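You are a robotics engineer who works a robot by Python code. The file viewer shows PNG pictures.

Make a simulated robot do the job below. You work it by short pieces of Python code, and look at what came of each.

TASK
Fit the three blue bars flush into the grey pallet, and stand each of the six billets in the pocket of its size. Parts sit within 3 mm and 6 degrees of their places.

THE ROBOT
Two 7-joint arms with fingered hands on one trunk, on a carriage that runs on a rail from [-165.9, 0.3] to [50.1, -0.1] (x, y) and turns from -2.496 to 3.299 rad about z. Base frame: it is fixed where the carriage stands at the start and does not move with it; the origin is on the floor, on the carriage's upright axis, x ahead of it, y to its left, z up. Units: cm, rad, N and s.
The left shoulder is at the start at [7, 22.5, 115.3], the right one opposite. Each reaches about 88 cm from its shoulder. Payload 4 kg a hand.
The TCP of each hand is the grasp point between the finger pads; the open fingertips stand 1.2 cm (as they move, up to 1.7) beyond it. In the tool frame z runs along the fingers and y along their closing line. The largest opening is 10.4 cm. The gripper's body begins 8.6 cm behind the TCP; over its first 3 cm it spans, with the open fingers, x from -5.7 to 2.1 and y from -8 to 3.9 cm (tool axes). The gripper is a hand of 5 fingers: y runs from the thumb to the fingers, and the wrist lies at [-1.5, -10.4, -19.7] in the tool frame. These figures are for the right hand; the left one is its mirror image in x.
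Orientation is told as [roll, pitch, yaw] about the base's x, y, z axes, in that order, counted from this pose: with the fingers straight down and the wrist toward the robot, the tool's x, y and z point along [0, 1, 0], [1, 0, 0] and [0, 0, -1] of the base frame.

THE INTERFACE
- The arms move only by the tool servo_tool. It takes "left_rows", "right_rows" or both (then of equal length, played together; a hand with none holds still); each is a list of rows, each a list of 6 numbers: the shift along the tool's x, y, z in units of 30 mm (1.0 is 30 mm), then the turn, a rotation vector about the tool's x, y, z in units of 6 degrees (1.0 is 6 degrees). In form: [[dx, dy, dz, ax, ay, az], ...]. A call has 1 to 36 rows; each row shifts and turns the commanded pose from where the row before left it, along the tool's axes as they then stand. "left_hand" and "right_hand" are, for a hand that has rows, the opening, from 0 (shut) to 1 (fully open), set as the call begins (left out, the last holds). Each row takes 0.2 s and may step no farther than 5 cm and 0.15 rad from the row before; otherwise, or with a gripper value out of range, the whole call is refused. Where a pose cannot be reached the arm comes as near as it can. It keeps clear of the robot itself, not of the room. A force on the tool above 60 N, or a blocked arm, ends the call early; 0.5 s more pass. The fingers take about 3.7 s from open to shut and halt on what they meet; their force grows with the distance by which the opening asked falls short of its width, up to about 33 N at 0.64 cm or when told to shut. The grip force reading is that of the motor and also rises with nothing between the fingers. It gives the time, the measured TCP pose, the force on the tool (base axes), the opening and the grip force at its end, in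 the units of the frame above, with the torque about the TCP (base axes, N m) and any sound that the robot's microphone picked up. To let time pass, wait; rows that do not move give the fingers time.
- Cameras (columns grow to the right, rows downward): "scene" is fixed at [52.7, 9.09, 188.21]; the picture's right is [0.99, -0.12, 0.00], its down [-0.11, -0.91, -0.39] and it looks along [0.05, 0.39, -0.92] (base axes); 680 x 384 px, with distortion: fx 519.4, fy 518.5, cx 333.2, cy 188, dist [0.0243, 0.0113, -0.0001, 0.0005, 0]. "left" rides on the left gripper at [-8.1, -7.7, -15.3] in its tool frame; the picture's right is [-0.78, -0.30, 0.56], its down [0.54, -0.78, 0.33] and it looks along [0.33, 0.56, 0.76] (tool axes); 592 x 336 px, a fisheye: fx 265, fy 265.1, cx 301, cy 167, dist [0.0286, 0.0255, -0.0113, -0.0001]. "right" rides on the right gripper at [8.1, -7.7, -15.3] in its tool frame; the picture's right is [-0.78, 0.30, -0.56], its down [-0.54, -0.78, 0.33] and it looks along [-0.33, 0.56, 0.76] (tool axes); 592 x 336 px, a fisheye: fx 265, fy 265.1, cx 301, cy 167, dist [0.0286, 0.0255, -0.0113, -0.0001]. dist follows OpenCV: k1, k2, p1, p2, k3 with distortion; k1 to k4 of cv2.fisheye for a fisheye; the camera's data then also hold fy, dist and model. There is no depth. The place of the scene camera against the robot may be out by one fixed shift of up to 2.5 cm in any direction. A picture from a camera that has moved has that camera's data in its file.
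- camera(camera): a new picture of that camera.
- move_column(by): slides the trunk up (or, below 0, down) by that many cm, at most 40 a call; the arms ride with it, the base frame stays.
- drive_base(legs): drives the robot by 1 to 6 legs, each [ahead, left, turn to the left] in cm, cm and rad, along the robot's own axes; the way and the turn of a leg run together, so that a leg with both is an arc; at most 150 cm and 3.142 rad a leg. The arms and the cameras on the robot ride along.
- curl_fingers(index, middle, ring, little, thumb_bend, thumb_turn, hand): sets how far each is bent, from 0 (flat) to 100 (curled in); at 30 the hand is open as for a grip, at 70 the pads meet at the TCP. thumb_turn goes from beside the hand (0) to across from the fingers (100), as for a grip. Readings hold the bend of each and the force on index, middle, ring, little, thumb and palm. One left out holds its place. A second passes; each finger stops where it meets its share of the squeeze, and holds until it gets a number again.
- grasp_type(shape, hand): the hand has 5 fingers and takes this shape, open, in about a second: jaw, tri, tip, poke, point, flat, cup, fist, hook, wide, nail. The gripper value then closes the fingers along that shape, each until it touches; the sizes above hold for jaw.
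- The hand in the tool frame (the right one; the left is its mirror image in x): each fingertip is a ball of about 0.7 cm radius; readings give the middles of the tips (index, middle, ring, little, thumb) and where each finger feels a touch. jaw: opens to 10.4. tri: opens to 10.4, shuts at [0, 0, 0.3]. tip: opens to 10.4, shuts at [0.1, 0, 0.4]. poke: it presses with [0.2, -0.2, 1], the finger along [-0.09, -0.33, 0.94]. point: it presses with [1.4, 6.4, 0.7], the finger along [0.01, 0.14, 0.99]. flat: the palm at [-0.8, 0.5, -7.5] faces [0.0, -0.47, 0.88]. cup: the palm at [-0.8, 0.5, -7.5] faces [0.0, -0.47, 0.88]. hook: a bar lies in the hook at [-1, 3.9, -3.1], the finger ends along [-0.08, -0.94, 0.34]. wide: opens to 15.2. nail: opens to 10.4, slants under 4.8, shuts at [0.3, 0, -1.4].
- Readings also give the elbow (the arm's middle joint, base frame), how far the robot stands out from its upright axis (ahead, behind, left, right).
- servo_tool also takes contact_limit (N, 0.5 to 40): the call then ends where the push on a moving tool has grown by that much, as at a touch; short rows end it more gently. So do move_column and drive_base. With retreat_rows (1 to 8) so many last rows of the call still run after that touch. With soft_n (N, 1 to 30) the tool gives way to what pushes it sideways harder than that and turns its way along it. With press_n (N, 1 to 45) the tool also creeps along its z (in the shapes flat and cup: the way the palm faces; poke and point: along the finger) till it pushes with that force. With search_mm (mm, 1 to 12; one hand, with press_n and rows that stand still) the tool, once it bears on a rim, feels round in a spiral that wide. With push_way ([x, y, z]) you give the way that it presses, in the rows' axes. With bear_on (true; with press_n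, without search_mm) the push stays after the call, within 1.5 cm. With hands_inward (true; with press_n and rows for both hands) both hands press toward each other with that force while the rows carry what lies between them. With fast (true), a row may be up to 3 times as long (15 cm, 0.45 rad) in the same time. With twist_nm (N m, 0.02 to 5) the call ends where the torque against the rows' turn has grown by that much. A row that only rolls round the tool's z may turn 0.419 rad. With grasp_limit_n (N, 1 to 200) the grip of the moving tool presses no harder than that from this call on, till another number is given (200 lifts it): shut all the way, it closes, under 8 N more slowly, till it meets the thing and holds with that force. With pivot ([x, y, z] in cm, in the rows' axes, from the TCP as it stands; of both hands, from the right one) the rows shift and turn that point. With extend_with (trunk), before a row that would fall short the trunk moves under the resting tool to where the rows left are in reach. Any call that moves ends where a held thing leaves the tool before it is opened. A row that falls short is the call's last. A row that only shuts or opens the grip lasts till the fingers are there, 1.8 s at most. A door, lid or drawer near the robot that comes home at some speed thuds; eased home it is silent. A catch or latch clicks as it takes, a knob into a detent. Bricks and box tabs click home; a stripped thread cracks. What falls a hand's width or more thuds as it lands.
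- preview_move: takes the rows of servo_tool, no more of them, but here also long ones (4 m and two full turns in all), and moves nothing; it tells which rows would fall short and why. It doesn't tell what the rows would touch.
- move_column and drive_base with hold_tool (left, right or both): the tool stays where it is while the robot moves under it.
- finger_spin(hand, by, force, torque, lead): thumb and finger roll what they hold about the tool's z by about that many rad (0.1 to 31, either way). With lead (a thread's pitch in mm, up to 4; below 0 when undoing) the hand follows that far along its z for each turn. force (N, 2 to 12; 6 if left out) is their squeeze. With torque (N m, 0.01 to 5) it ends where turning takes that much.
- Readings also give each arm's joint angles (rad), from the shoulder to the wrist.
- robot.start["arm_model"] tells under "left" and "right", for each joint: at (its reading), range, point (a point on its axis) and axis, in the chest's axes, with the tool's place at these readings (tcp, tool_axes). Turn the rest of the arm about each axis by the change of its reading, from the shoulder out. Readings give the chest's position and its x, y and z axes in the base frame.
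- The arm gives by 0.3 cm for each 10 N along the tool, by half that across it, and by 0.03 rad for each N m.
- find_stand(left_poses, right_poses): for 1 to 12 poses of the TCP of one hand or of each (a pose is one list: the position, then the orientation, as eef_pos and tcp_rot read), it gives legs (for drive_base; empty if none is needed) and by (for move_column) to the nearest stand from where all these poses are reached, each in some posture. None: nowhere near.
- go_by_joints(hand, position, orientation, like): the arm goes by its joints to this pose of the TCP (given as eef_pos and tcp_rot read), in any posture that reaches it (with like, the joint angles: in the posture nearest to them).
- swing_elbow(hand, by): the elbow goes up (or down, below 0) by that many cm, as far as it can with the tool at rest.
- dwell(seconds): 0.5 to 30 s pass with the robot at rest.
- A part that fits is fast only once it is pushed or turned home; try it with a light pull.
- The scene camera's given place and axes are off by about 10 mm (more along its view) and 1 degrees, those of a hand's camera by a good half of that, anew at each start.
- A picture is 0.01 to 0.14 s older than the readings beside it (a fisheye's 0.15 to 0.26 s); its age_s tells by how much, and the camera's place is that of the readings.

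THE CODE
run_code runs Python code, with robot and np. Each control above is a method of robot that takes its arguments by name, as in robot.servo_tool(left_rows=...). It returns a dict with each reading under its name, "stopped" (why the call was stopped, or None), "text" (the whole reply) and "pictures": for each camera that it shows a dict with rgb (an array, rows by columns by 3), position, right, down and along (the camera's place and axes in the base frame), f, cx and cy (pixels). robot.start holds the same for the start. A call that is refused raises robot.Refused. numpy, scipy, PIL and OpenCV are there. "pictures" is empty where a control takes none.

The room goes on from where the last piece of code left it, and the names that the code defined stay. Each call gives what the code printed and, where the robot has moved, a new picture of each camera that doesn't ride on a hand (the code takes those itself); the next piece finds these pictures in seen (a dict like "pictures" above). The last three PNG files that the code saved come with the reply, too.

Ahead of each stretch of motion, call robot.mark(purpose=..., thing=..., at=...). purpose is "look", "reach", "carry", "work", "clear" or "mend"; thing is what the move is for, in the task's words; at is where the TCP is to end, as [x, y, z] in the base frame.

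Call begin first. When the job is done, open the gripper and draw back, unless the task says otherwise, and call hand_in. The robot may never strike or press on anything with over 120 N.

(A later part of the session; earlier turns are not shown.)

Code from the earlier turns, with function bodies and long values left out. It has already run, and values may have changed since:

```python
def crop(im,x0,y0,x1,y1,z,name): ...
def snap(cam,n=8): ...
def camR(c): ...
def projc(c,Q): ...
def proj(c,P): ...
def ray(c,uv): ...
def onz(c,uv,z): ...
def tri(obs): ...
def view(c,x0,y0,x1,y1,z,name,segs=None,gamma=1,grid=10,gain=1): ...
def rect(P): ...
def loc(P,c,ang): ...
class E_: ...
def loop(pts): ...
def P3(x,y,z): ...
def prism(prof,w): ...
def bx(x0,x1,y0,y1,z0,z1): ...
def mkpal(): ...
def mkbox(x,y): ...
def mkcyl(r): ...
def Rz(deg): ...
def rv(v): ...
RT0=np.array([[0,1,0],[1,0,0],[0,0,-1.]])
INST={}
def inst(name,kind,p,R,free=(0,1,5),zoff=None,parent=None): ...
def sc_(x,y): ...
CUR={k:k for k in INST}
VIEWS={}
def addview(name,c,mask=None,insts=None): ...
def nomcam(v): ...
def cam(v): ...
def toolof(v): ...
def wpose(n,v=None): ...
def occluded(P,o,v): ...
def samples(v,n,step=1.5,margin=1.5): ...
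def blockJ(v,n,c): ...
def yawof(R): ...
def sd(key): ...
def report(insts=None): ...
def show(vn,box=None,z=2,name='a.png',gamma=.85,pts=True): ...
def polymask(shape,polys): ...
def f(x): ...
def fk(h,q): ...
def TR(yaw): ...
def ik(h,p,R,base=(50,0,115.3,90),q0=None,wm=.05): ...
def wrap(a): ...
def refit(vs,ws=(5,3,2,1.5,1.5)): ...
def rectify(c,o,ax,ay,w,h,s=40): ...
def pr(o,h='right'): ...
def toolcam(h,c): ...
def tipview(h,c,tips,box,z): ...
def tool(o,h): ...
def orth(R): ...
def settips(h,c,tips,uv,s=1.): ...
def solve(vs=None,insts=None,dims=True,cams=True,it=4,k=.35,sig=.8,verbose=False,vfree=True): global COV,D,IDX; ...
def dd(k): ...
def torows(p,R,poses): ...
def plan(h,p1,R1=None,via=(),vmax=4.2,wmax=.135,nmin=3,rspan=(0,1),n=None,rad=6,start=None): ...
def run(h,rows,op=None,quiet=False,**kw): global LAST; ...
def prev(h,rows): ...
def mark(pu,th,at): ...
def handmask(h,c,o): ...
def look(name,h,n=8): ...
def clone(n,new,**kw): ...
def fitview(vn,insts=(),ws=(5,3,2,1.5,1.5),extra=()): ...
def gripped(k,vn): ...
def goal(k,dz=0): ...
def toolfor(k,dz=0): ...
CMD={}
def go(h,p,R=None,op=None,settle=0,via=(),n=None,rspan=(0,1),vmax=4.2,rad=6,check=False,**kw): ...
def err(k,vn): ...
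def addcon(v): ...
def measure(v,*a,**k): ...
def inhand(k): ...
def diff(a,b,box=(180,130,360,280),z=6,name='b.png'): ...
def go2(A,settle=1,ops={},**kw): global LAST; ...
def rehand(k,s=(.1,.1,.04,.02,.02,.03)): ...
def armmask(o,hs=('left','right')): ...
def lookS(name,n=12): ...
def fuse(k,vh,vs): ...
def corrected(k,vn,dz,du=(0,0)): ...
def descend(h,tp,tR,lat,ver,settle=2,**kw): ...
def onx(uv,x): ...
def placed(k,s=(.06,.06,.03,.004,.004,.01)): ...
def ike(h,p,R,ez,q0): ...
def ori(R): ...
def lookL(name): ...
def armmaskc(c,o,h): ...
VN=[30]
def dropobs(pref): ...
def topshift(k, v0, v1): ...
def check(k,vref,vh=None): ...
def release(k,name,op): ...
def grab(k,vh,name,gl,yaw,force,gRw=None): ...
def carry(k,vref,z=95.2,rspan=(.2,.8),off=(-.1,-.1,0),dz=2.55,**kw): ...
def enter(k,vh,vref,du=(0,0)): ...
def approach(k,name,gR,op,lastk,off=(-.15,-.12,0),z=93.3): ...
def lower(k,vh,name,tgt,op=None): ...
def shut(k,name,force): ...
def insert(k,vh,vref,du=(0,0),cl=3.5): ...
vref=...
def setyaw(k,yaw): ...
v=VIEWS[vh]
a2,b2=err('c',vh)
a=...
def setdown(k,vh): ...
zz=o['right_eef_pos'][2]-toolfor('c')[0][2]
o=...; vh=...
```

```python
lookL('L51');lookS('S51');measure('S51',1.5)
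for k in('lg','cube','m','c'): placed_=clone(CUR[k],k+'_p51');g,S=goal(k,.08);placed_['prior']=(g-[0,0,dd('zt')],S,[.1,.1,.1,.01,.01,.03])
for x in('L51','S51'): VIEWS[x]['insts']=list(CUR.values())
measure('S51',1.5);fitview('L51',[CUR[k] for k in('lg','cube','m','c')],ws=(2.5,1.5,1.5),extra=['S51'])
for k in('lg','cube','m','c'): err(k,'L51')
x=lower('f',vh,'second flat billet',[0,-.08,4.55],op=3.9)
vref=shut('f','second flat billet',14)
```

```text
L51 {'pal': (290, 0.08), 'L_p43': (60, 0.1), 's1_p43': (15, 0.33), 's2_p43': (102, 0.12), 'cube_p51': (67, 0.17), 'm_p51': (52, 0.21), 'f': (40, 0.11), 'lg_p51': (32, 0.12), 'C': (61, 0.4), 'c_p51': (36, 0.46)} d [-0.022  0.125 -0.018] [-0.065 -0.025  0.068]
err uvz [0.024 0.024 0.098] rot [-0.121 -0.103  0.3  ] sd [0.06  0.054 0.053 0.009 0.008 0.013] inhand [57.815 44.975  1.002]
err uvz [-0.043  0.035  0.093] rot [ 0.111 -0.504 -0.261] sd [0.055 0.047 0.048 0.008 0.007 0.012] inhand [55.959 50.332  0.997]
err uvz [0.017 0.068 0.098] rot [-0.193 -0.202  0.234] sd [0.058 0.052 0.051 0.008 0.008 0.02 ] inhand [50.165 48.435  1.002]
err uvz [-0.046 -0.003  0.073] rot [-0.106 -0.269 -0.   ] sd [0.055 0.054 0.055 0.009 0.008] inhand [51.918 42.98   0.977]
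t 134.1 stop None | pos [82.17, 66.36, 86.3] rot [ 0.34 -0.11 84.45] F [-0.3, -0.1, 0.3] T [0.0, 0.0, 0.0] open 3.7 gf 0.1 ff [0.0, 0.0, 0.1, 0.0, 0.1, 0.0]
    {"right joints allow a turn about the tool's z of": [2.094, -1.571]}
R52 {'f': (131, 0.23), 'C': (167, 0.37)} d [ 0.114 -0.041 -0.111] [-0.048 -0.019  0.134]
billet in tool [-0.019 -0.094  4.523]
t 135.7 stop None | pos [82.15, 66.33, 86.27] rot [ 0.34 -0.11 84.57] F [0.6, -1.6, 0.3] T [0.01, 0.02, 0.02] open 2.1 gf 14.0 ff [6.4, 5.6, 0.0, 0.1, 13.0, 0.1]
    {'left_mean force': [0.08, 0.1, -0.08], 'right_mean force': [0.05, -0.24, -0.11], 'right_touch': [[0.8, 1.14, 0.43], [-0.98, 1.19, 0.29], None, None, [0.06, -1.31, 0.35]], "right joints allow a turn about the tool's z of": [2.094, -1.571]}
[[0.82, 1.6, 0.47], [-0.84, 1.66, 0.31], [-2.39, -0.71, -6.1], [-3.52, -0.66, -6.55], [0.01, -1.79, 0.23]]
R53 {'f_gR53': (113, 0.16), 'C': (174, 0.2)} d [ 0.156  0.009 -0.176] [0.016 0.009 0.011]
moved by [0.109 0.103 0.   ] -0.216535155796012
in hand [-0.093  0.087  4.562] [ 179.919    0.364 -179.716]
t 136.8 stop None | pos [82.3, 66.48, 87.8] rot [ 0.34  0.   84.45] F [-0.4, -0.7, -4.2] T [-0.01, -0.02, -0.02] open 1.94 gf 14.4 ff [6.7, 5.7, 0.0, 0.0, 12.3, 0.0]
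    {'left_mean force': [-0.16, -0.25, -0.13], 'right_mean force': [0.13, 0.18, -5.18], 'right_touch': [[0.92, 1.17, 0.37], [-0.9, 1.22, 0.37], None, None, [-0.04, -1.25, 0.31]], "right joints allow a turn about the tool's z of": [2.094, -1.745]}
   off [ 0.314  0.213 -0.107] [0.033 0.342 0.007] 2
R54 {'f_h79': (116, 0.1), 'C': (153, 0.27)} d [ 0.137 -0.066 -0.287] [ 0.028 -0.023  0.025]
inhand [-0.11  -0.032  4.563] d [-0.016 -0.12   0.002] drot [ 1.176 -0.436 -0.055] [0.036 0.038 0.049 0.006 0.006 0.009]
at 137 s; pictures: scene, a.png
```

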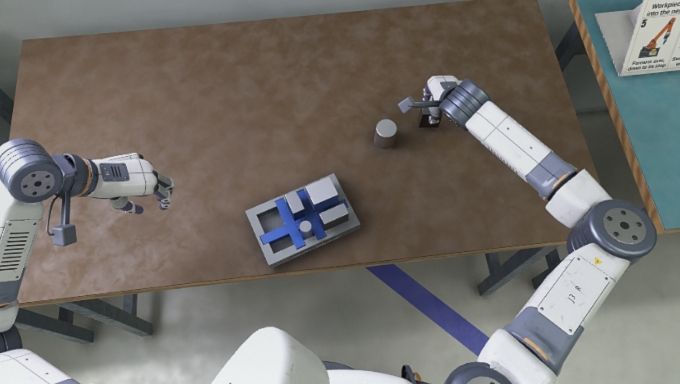

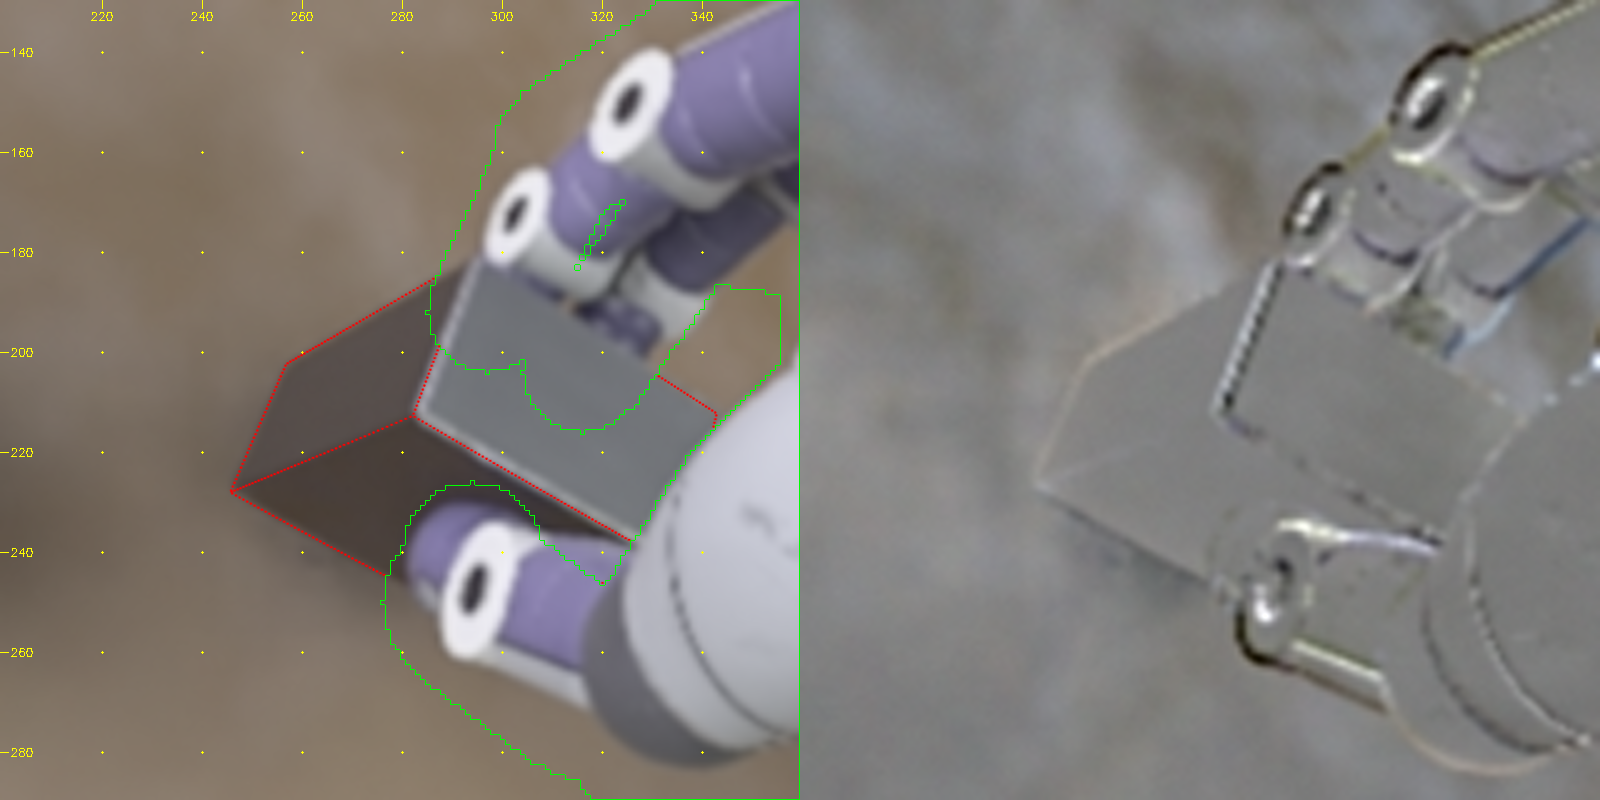

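```python
vh,a,b=carry('f',vref,z=95.6,off=(-.15,-.12,0))
show('L'+vh[1:],(320,50,410,140),11,'b.png')
```

```text
t 141.1 stop None | pos [46.64, 41.07, 90.01] rot [  0.63  -1.26 108.75] F [0.4, 0.1, -6.4] T [-0.01, 0.01, -0.04] open 1.96 gf 13.9 ff [6.3, 6.7, 0.0, 0.1, 12.9, 0.0]
    {'left_mean force': [-0.31, 0.02, -0.06], 'right_mean force': [0.05, 0.14, -5.25], 'right_touch': [[0.92, 1.23, 0.38], [-0.77, 1.13, 0.29], None, None, [0.01, -1.31, 0.32]], "right joints allow a turn about the tool's z of": [1.571, -4.363]}
   off [0.211 0.059 0.016] [ 0.057 -0.161  0.084] 18
R55 {'pal': (474, 0.11), 'L_p43': (18, 0.24), 'm_p51': (15, 0.11), 'lg_p51': (33, 0.16)} d [-0.011  0.069  0.033] [-0.031 -0.042 -0.006]
L55 {'pal': (227, 0.1), 'L_p43': (35, 0.11), 's2_p43': (53, 0.11), 'cube_p51': (30, 0.18), 'm_p51': (31, 0.16), 'C': (46, 0.24)} d [-0.019  0.13   0.002] [-0.099 -0.023  0.025]
edge shifts px {1: -0.32, 2: 0.75, 3: 0.95, 6: -0.76, 7: 0.35, 10: -0.16, 11: 0.3}
err uvz [-0.004 -0.055  2.462] rot [-0.094 -0.017  0.03 ] sd None inhand [-0.11  -0.032  4.563]
at 141 s; pictures: scene, a.png, b.png
```

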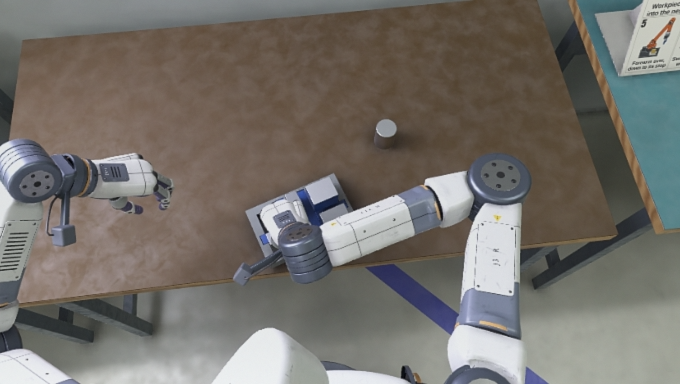

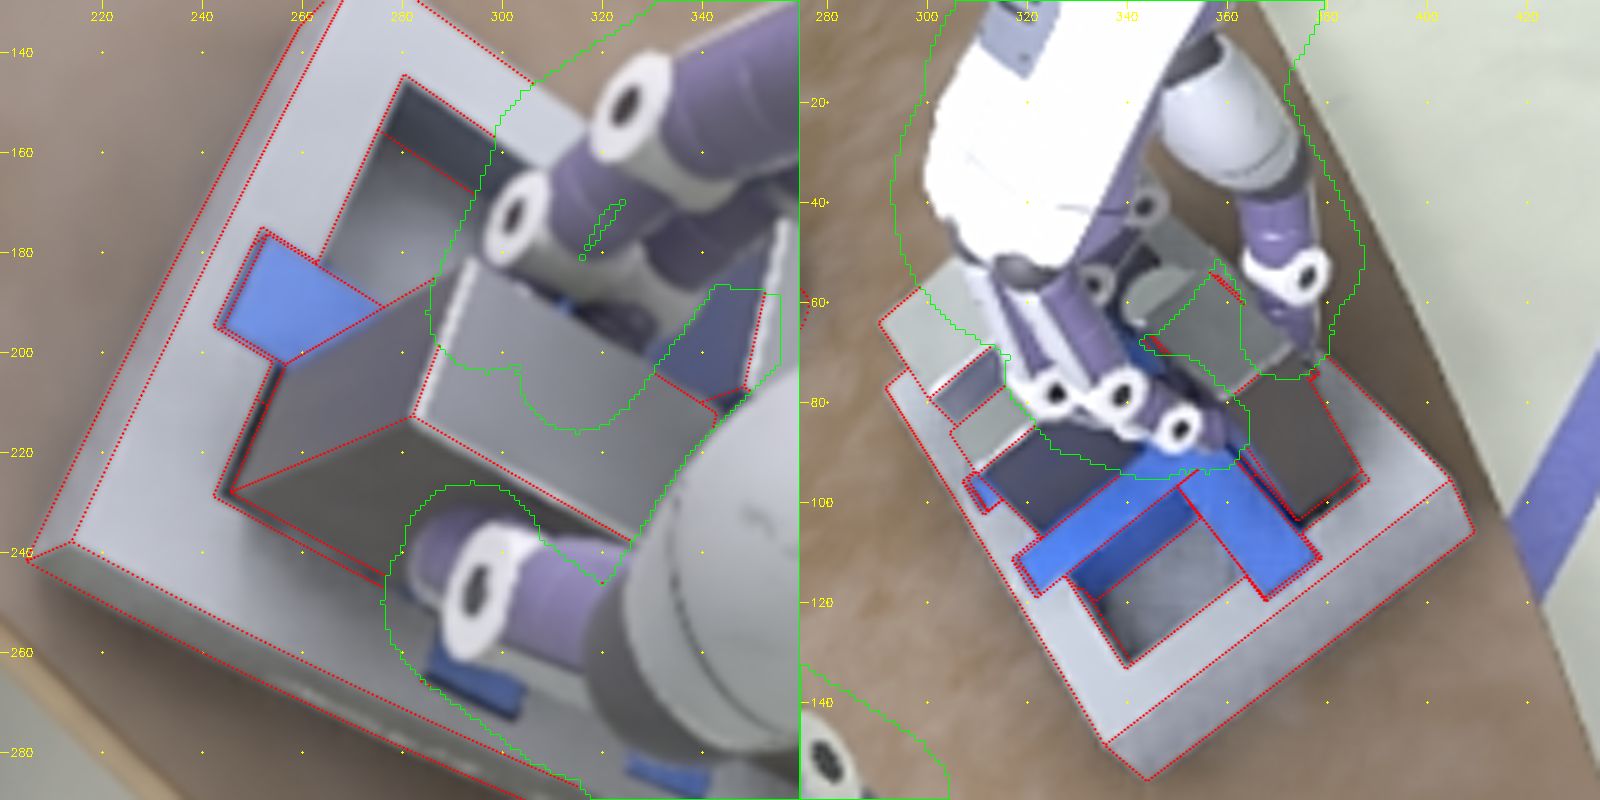

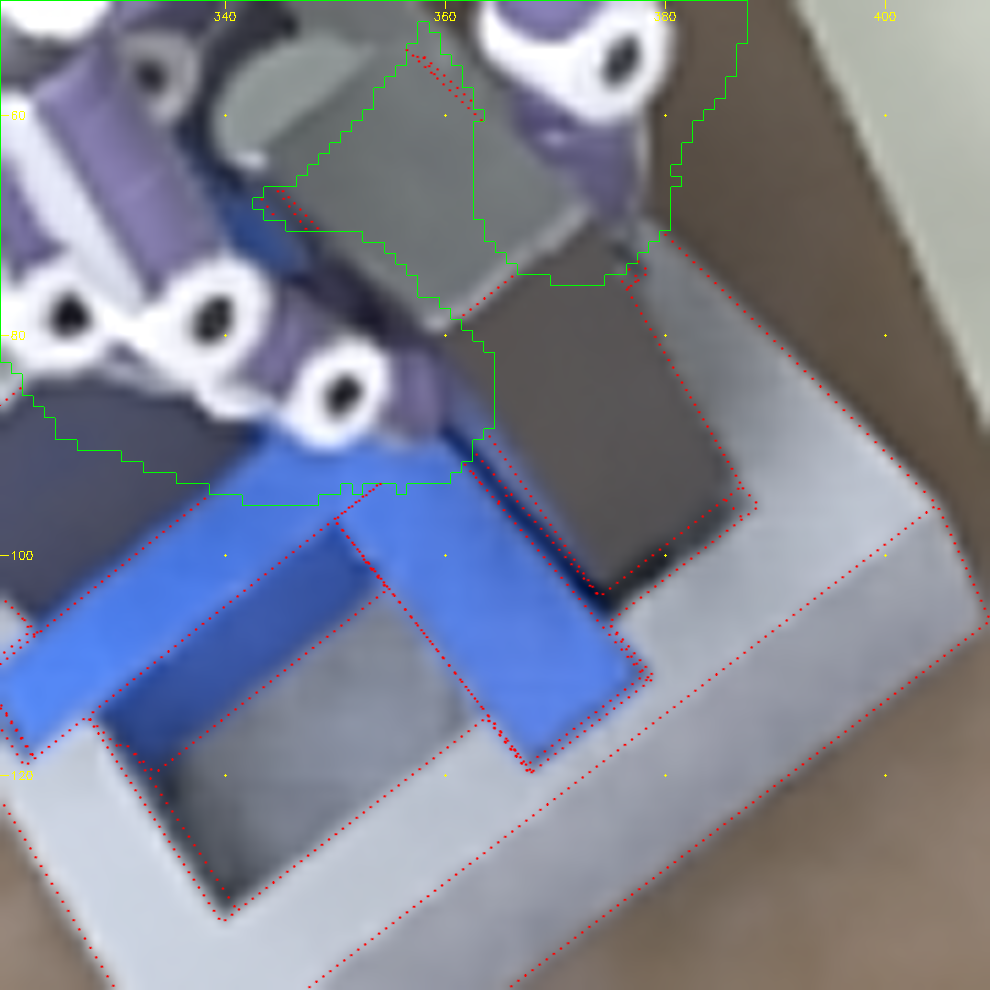

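```python
def insert(k,vh,vref,du=(0,0),cl=3.5):
    tp,tR=corrected(k,vh,.02,du)
    o=descend('right',tp,tR,[.6,1,1,1,1,1,1,1],[.03,.1,.22,.42,.66,.85,.95,1],settle=2,contact_limit=cl)
    return (o,)+check(k,vref)
o,vh,a,b=insert('f',vh,vref,(0,.05))
if a[2]<.3:
    if CMD['right'] is None: CMD['right']=(toolof(VIEWS[vh])[0]-[.15,.12,0],toolof(VIEWS[vh])[1])
    o=release('f','second flat billet',3.6)
    if max(o['right_finger forces'])<1:
        vh=approach('C','large round billet',TR(140),6.2,[],off=(-.2,-.12,0))
```

```text
t 143.3 stop None | pos [46.75, 41.3, 87.51] rot [  0.63  -1.26 108.75] F [-0.5, 0.3, -4.5] T [0.01, 0.0, 0.0] open 1.96 gf 14.4 ff [6.9, 5.8, 0.0, 0.0, 12.8, 0.0]
    {'left_mean force': [-0.05, 0.27, -0.06], 'right_mean force': [0.0, -0.22, -5.45], 'right_touch': [[0.78, 1.24, 0.38], [-0.88, 1.23, 0.46], None, None, [0.01, -1.28, 0.28]], "right joints allow a turn about the tool's z of": [1.571, -4.363]}
R56 {'pal': (509, 0.12), 'L_p43': (17, 0.14), 's2_p43': (12, 0.11), 'm_p51': (7, 0.56), 'lg_p51': (18, 0.12)} d [ 0.102 -0.003  0.128] [-0.029 -0.006 -0.002]
L56 {'pal': (232, 0.11), 'L_p43': (25, 0.14), 's2_p43': (39, 0.13), 'cube_p51': (31, 0.12), 'm_p51': (32, 0.16), 'C': (45, 0.33)} d [-0.024  0.11   0.   ] [-0.085 -0.029  0.026]
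edge shifts px {1: 0.42, 2: 0.68, 3: -0.09, 6: -0.31, 7: 0.06, 10: 0.12, 11: 0.68}
err uvz [0.072 0.068 0.021] rot [-0.061 -0.01   0.037] sd None inhand [-0.11  -0.032  4.563]
t 144.8 stop None | pos [46.57, 41.2, 87.49] rot [  0.63  -1.26 108.75] F [0.5, 0.6, -0.1] T [0.01, -0.01, 0.0] open 3.47 gf 0.0 ff [0.0, 0.0, 0.0, 0.1, 0.0, 0.1]
    {'left_mean force': [0.14, -0.24, 0.07], 'right_mean force': [-0.05, 0.01, -1.35], "right joints allow a turn about the tool's z of": [1.571, -4.363]}
t 147.9 stop None | pos [71.55, 63.74, 89.58] rot [  0.17   0.   140.03] F [0.8, -0.6, 1.0] T [-0.02, 0.0, 0.03] open 6.29 gf 0.1 ff [0.1, 0.1, 0.0, 0.1, 0.0, 0.0]
    {'left_mean force': [0.01, 0.18, 0.09], 'right_mean force': [0.18, 0.53, -0.2], "right joints allow a turn about the tool's z of": [3.491, -1.396]}
   off [ 0.184  0.166 -0.127] [-0.132  0.11   0.031] 13
R57 {'pal': (300, 0.13), 'L_p43': (64, 0.77), 's1_p43': (33, 0.71), 's2_p43': (27, 0.5), 'cube_p51': (116, 0.32), 'lg_p51': (73, 0.2), 'C': (136, 0.18)} d [ 0.005 -0.102 -0.085] [-0.107  0.022  0.058]
billet in tool [-0.159 -0.006  7.753] [[0.92, 3.82, 0.38], [-0.9, 3.76, 0.35], [-2.45, -0.67, -5.5], [-3.58, -0.83, -6.15], [0.03, -3.93, 0.32]]
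at 148 s; pictures: scene, a.png, b.png
```

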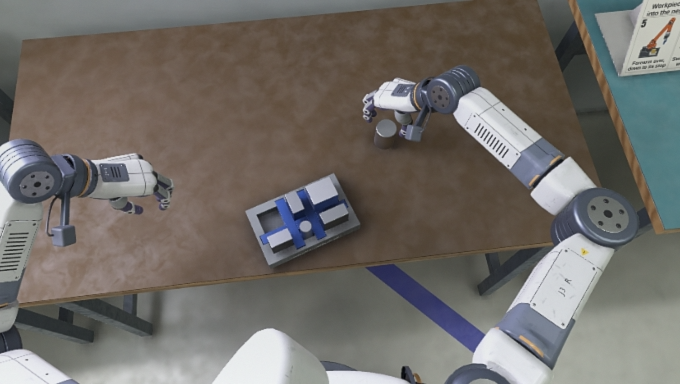

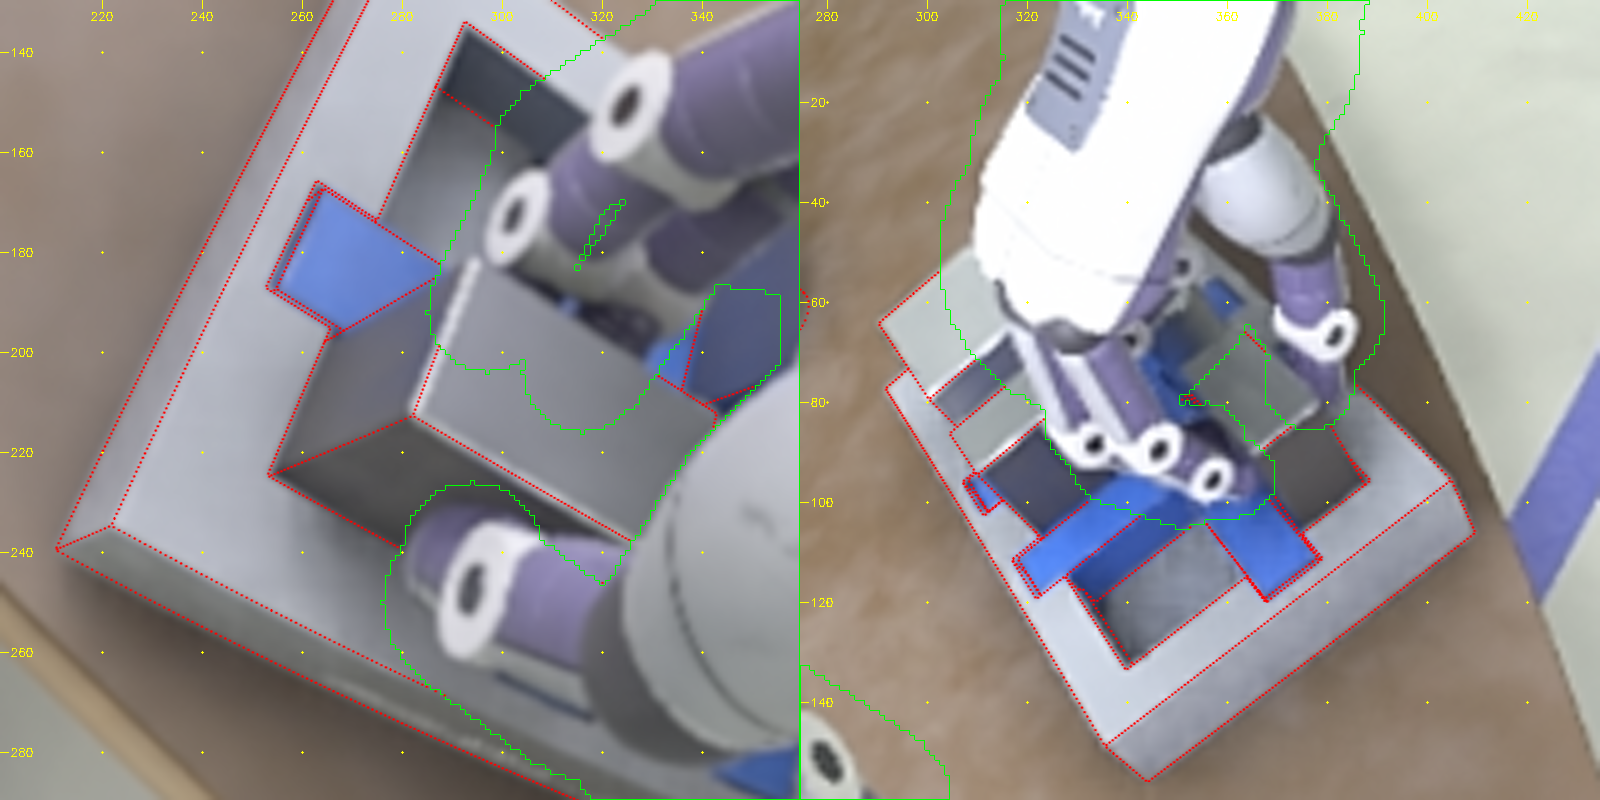

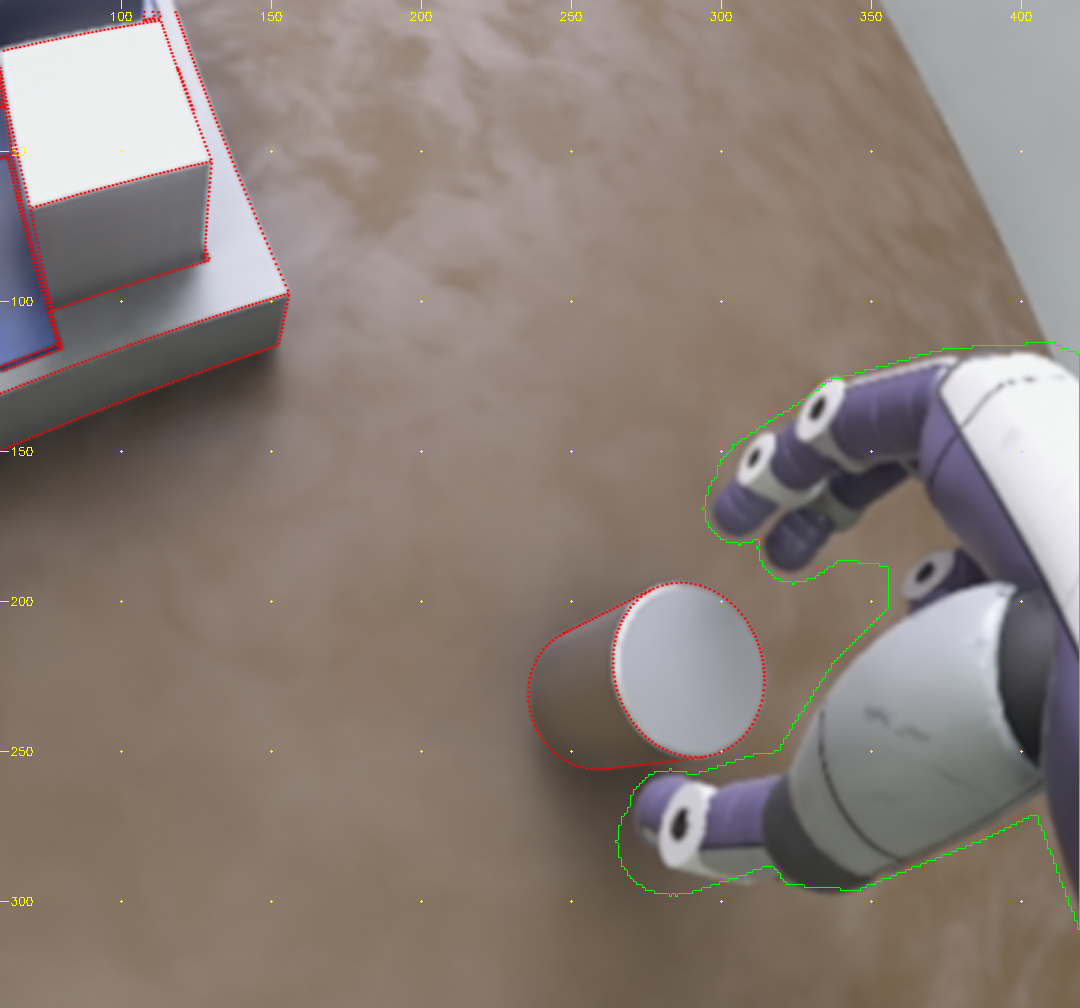

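```python
x=lower('C',vh,'large round billet',[0,-.08,4.6],op=5.7)
vref=shut('C','large round billet',14)
```

```text
t 149.1 stop None | pos [71.57, 64.03, 86.55] rot [  0.17   0.   139.92] F [-0.1, 0.1, -0.2] T [0.01, 0.0, -0.01] open 5.69 gf 0.0 ff [0.0, 0.1, 0.0, 0.1, 0.0, 0.1]
    {"right joints allow a turn about the tool's z of": [3.316, -1.396]}
R58 {'pal': (304, 0.13), 'L_p43': (47, 0.69), 's1_p43': (30, 0.88), 'cube_p51': (78, 0.2), 'lg_p51': (31, 0.7), 'C': (104, 0.13)} d [-0.031 -0.098 -0.147] [-0.009 -0.12   0.08 ]
billet in tool [-0.022 -0.168  4.683]
t 151.1 stop None | pos [71.58, 64.03, 86.55] rot [  0.17   0.   139.92] F [0.1, -0.8, 0.2] T [-0.02, 0.01, 0.02] open 3.53 gf 9.9 ff [5.5, 4.0, 0.0, 0.1, 9.2, 0.0]
    {'left_mean force': [0.19, -0.14, 0.28], 'right_mean force': [-0.04, 0.14, 0.01], 'right_touch': [[0.8, 1.76, 0.36], [-0.71, 1.65, 0.42], None, None, [0.08, -2.67, 0.31]], "right joints allow a turn about the tool's z of": [3.316, -1.396]}
[[0.92, 2.19, 0.41], [-0.93, 2.24, 0.46], [-2.44, -0.73, -6.18], [-3.6, -0.75, -6.74], [0.05, -3.1, 0.3]]
R59 {'pal': (321, 0.11), 'L_p43': (42, 0.24), 's1_p43': (23, 0.79), 'cube_p51': (76, 0.42), 'lg_p51': (27, 0.25), 'C_gR59': (87, 0.13)} d [-0.036  0.006 -0.014] [-0.046 -0.119  0.128]
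moved by [ 0.179 -0.094  0.   ] 0.0
in hand [ 0.03  -0.338  4.541] [-179.766    0.296 -130.139]
t 152.0 stop None | pos [71.6, 64.02, 87.96] rot [  0.17   0.   140.03] F [0.3, 0.2, -2.5] T [-0.02, 0.01, -0.01] open 3.56 gf 14.3 ff [7.4, 5.3, 0.0, 0.0, 12.9, 0.1]
    {'left_mean force': [0.52, -0.2, -0.28], 'right_mean force': [0.16, -0.17, -2.15], 'right_touch': [[0.79, 1.76, 0.29], [-0.81, 1.7, 0.46], None, None, [0.09, -2.58, 0.28]], "right joints allow a turn about the tool's z of": [3.316, -1.396]}
   off [ 0.201  0.285 -0.093] [-0.132  0.11   0.031] 2
R60 {'pal': (293, 0.09), 'L_p43': (51, 0.3), 's1_p43': (31, 0.79), 'cube_p51': (79, 0.3), 'lg_p51': (62, 0.34), 'C_h83': (77, 0.06)} d [ 0.009  0.059 -0.025] [-0.018 -0.093  0.098]
inhand [ 0.045 -0.353  4.537] d [ 0.015 -0.015 -0.003] drot [0.123 0.182 0.   ] [0.072 0.099 0.048 0.014 0.01 ]
at 152 s; pictures: scene, a.png
```

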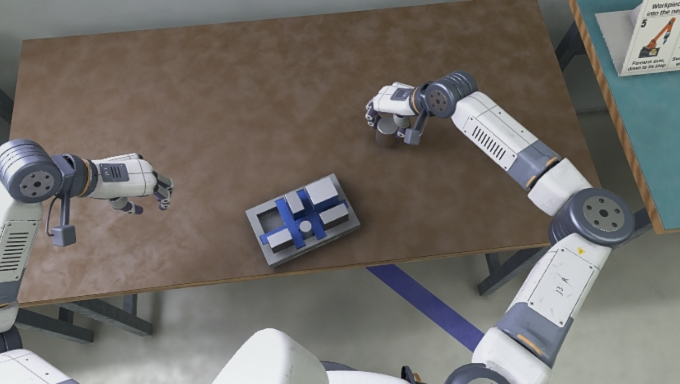

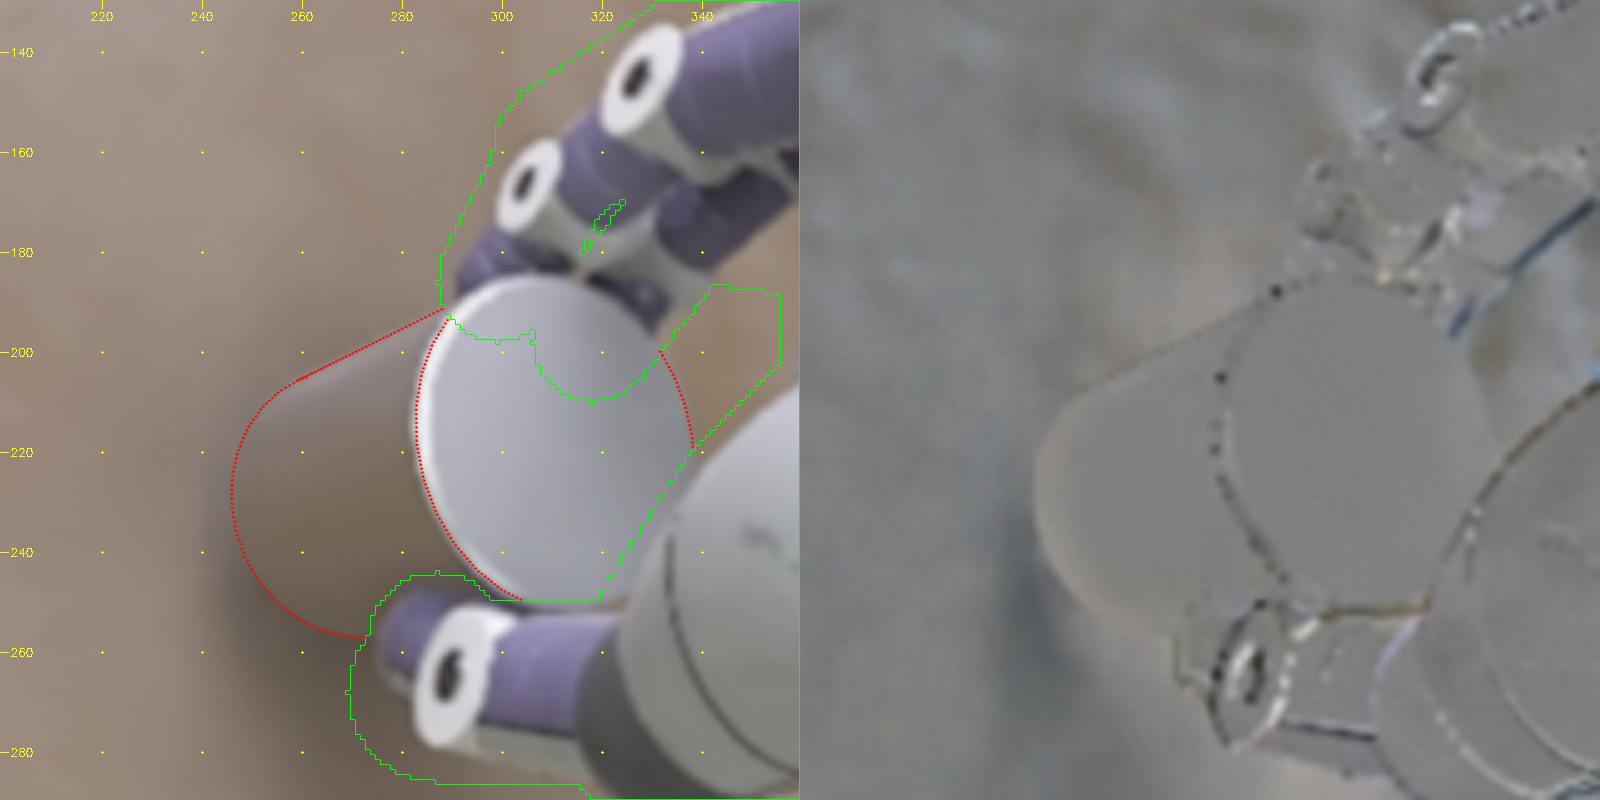

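```python
setyaw('C',153.4)
I=INST[CUR['f']];I['p'][2]+=.08;I['prior']=(I['p'].copy(),I['R'].copy(),[.1,.1,.06,.01,.01,.03])
vh,a,b=carry('C',vref,z=95.6,off=(-.18,-.12,0))
v=VIEWS[vh];v['skip']=tuple(CUR[k] for k in('C','c','cube','lg','m','f'));fitview(vh,[],ws=(2,1.5));a,b=err('C',vh)
```

```text
tool yaw 153.4
t 155.5 stop None | pos [44.57, 46.82, 89.8] rot [  0.06  -0.23 153.44] F [0.4, -0.4, -3.3] T [0.01, 0.01, 0.0] open 3.51 gf 14.2 ff [7.4, 5.7, 0.0, 0.1, 13.0, 0.0]
    {'left_mean force': [-0.3, -0.13, 0.0], 'right_mean force': [0.1, 0.12, -3.0], 'right_touch': [[0.79, 1.89, 0.39], [-0.84, 1.68, 0.4], None, None, [-0.01, -2.56, 0.32]], "right joints allow a turn about the tool's z of": [2.618, -3.142]}
   off [ 0.214  0.158 -0.168] [ 0.13  -0.031  0.038] 15
R61 {'pal': (315, 0.19), 'L_p43': (62, 0.29), 's1_p43': (11, 0.15), 's2_p43': (32, 0.11), 'cube_p51': (42, 0.2), 'm_p51': (52, 0.23), 'f_placed': (148, 0.29), 'c_p51': (44, 1.06)} d [ 0.001  0.061 -0.194] [ 0.042  0.014 -0.004]
L61 {'pal': (224, 0.1), 'L_p43': (34, 0.78), 's2_p43': (13, 0.82), 'f_placed': (42, 0.12), 'lg_p51': (31, 0.11), 'c_p51': (31, 0.26)} d [-0.027  0.089  0.011] [-0.077  0.001  0.054]
edge shifts px {0: -0.31, 1: -0.06, 2: 0.47, 3: 0.16, 8: -0.9}
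err uvz [-0.039 -0.008  2.58 ] rot [0.106 0.002 0.086] sd None inhand [ 0.045 -0.353  4.537]
R61 {'pal': (316, 0.19), 'L_p43': (62, 0.26), 's1_p43': (10, 0.11), 's2_p43': (33, 0.11)} d [-0.007  0.023 -0.181] [-0.047  0.036 -0.007]
err uvz [-0.044 -0.004  2.577] rot [ 0.096 -0.071  0.032] sd None inhand [ 0.045 -0.353  4.537]
at 156 s; pictures: scene, a.png
```

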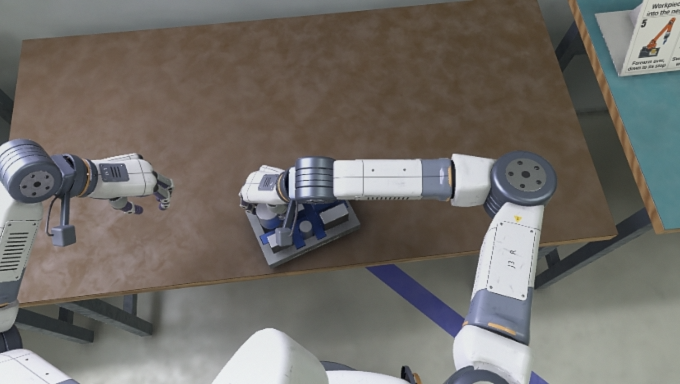

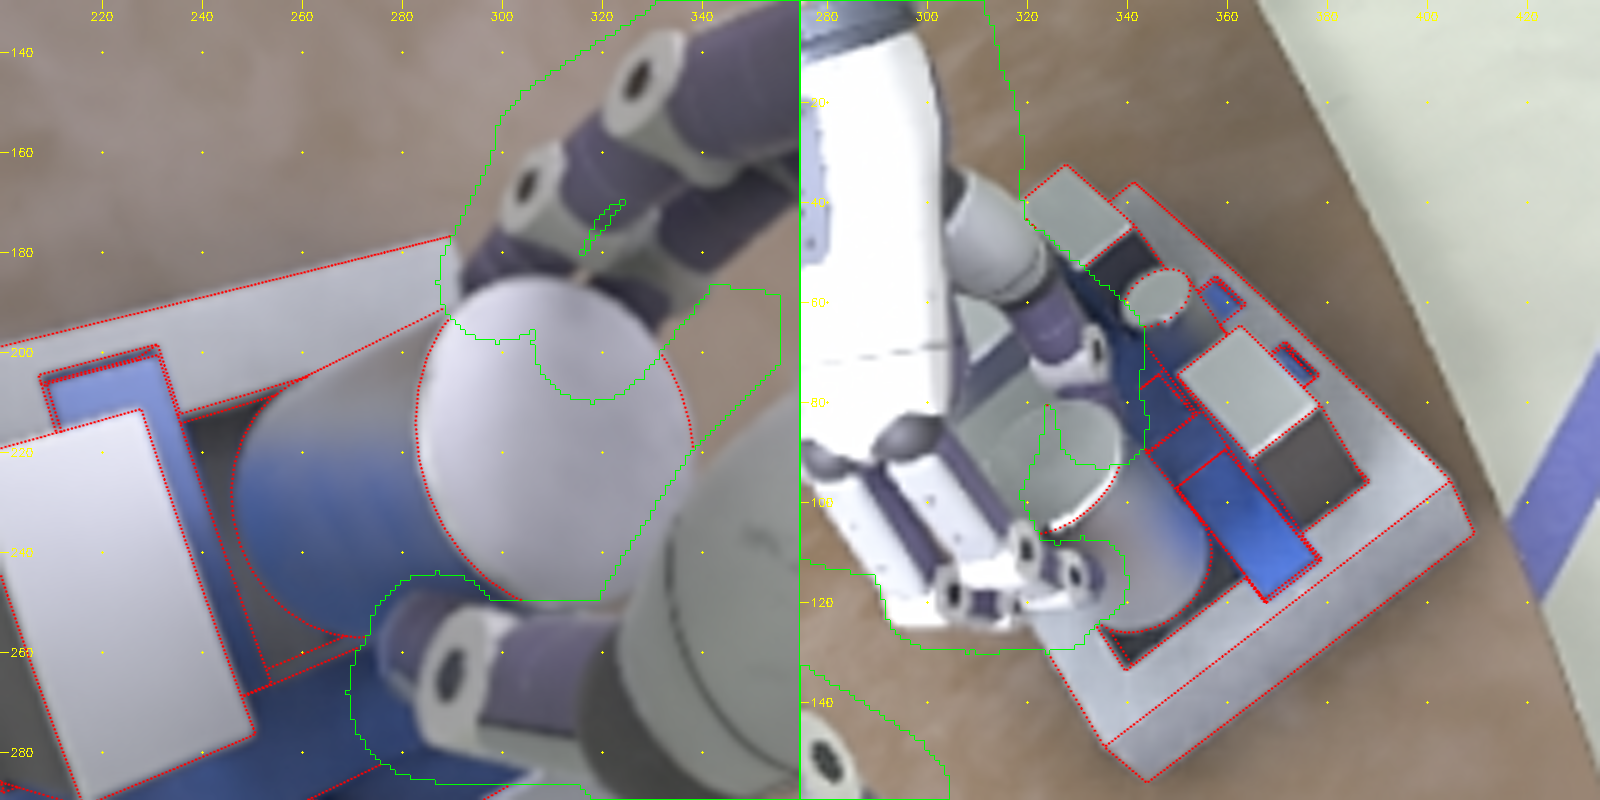

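```python
o,vh,a,b=insert('C',vh,vref,(-.03,0));print(o.get('right_touch'))
if a[2]<.3:
    if CMD['right'] is None: CMD['right']=(toolof(VIEWS[vh])[0]-[.15,.12,0],toolof(VIEWS[vh])[1])
    o=release('C','large round billet',5.4)
    if max(o['right_finger forces'])<1:
        p0,R0_=CMD['right'];pe=np.array([57.,45.,101.])
        mark('clear','large round billet',pe)
        o=go('right',pe,R0_,via=[p0+[0,0,7]],rad=3.5,settle=2,check=True)
        look('RF','right',12);lookL('LF');lookS('SF')
        ks=('L','s1','s2','lg','cube','m','c','f','C')
        for k in ks:
            bar=k in ks[:3];I=clone(CUR[k],k+'_fin');g,S=goal(k,0 if bar else .08);I['p']=g-[0,0,dd('zt')];I['R']=S;I['prior']=(I['p'].copy(),S,[.2,.2,.2,.02,.02,.03])
        for x in('RF','LF','SF'): VIEWS[x]['insts']=list(CUR.values())
        for w in(3,2,1.5,1.5):
            for x in('RF','LF','SF'): measure(x,min(w,2) if x=='SF' else w)
            st=solve(['RF','LF','SF'],insts=[CUR[k] for k in ks] if w<3 else [],dims=False,cams=False)
        print(st)
        for k in ks: print(k,end=' ');err(k,'RF')
        show('RF',(130,120,400,336),4.5,'a.png',pts=False);show('LF',(280,20,420,160),7,'b.png',pts=False);show('SF',(235,160,375,275),8,'c.png',pts=False)
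```

```text
t 157.8 stop None | pos [44.48, 46.88, 87.52] rot [ -0.06  -0.34 153.44] F [0.8, 1.4, -0.1] T [-0.02, -0.01, -0.01] open 3.51 gf 13.4 ff [7.4, 6.0, 0.1, 0.0, 13.2, 0.0]
    {'left_mean force': [0.02, 0.33, 0.27], 'right_mean force': [0.23, 0.17, -0.08], 'right_touch': [[0.77, 1.81, 0.4], [-0.79, 1.74, 0.37], None, None, [0.01, -2.57, 0.29]], "right joints allow a turn about the tool's z of": [2.618, -3.142]}
R62 {'pal': (322, 0.15), 'L_p43': (60, 0.27), 's1_p43': (9, 0.28), 's2_p43': (29, 0.1), 'cube_p51': (39, 0.32), 'm_p51': (79, 0.28), 'f_placed': (172, 0.31), 'c_p51': (38, 1.17)} d [-0.103  0.084 -0.039] [ 0.1   -0.015 -0.026]
L62 {'pal': (218, 0.1), 'L_p43': (33, 0.96), 's2_p43': (14, 0.73), 'f_placed': (42, 0.14), 'lg_p51': (26, 0.1), 'c_p51': (38, 0.21)} d [-0.03   0.096  0.012] [-0.078 -0.004  0.044]
edge shifts px {0: -0.55, 1: -0.26, 2: 1.22, 3: 0.98, 8: -1.87}
err uvz [-0.068  0.002  0.075] rot [0.205 0.029 0.079] sd None inhand [ 0.045 -0.353  4.537]
[[0.77, 1.81, 0.4], [-0.79, 1.74, 0.37], None, None, [0.01, -2.57, 0.29]]
t 159.1 stop None | pos [44.56, 46.79, 87.44] rot [ -0.06  -0.23 153.44] F [0.9, 0.6, -0.3] T [0.0, 0.0, 0.0] open 5.43 gf 0.0 ff [0.0, 0.0, 0.0, 0.0, 0.1, 0.0]
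    {'left_mean force': [0.23, -0.06, 0.33], 'right_mean force': [-0.18, 0.16, 0.28], "right joints allow a turn about the tool's z of": [2.618, -3.142]}
t 161.2 stop None | pos [57.19, 45.0, 101.02] rot [  0.34  -0.17 153.44] F [0.3, 0.3, 0.6] T [0.02, 0.03, -0.02] open 5.44 gf 0.0 ff [0.0, 0.1, 0.2, 0.1, 0.0, 0.0]
    {'left_mean force': [-0.05, -0.18, -0.04], 'right_mean force': [0.06, -0.35, -0.2], "right joints allow a turn about the tool's z of": [3.316, -3.142]}
   off [0.19 0.   0.02] [-0.038  0.009  0.071] 8
{'RF': {'pal': (386, 0.1), 'L_fin': (23, 0.28), 's1_fin': (30, 0.18), 's2_fin': (54, 0.16), 'cube_fin': (94, 0.11), 'm_fin': (60, 0.11), 'f_fin': (73, 0.14), 'lg_fin': (67, 0.1), 'C_fin': (60, 0.14), 'c_fin': (33, 0.07)}, 'LF': {'pal': (295, 0.1), 'L_fin': (27, 0.61), 's1_fin': (14, 0.24), 's2_fin': (12, 0.17), 'cube_fin': (78, 0.14), 'm_fin': (64, 0.16), 'f_fin': (34, 0.08), 'lg_fin': (38, 0.12), 'C_fin': (49, 0.2), 'c_fin': (34, 0.33)}, 'SF': {'pal': (216, 0.08), 'L_fin': (33, 0.3), 's1_fin': (14, 0.17), 's2_fin': (17, 0.26), 'cube_fin': (21, 0.08), 'm_fin': (17, 0.12), 'f_fin': (49, 0.17), 'lg_fin': (29, 0.13), 'C_fin': (26, 0.54), 'c_fin': (23, 0.12)}}
L err uvz [-0.155  0.033 -0.057] rot [-0.064  0.089  0.415] sd [0.089 0.063 0.126 0.019 0.017 0.007] inhand [51.546 45.349  0.927]
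s1 err uvz [-0.021 -0.196  0.02 ] rot [ 0.238 -0.085  0.386] sd [0.051 0.064 0.083 0.015 0.018 0.008] inhand [53.156 46.699  1.004]
s2 err uvz [0.01  0.198 0.064] rot [-0.223 -0.068  0.151] sd [0.048 0.06  0.082 0.015 0.018 0.008] inhand [48.646 45.611  1.049]
lg err uvz [ 0.056 -0.016  0.109] rot [-0.787 -0.343 -0.14 ] sd [0.066 0.082 0.047 0.014 0.011 0.009] inhand [57.858 44.947  1.013]
cube err uvz [-0.043  0.04   0.091] rot [-0.061 -0.581 -0.618] sd [0.056 0.046 0.036 0.008 0.009 0.007] inhand [55.957 50.336  0.994]
m err uvz [0.069 0.027 0.122] rot [-0.708 -0.857  0.087] sd [0.075 0.059 0.034 0.01  0.013 0.012] inhand [50.228 48.412  1.026]
c err uvz [-0.051 -0.013  0.11 ] rot [-0.276 -0.669 -0.   ] sd [0.08  0.088 0.046 0.015 0.014] inhand [51.916 42.968  1.013]
f err uvz [-0.031 -0.04   0.154] rot [-0.616 -0.408 -0.117] sd [0.054 0.054 0.037 0.01  0.009 0.011] inhand [46.584 41.163  1.058]
C err uvz [-0.02  -0.02   0.121] rot [-0.555 -0.509 -0.   ] sd [0.059 0.053 0.037 0.01  0.01 ] inhand [44.798 46.552  1.025]
at 161 s; pictures: scene, a.png, b.png, c.png
```

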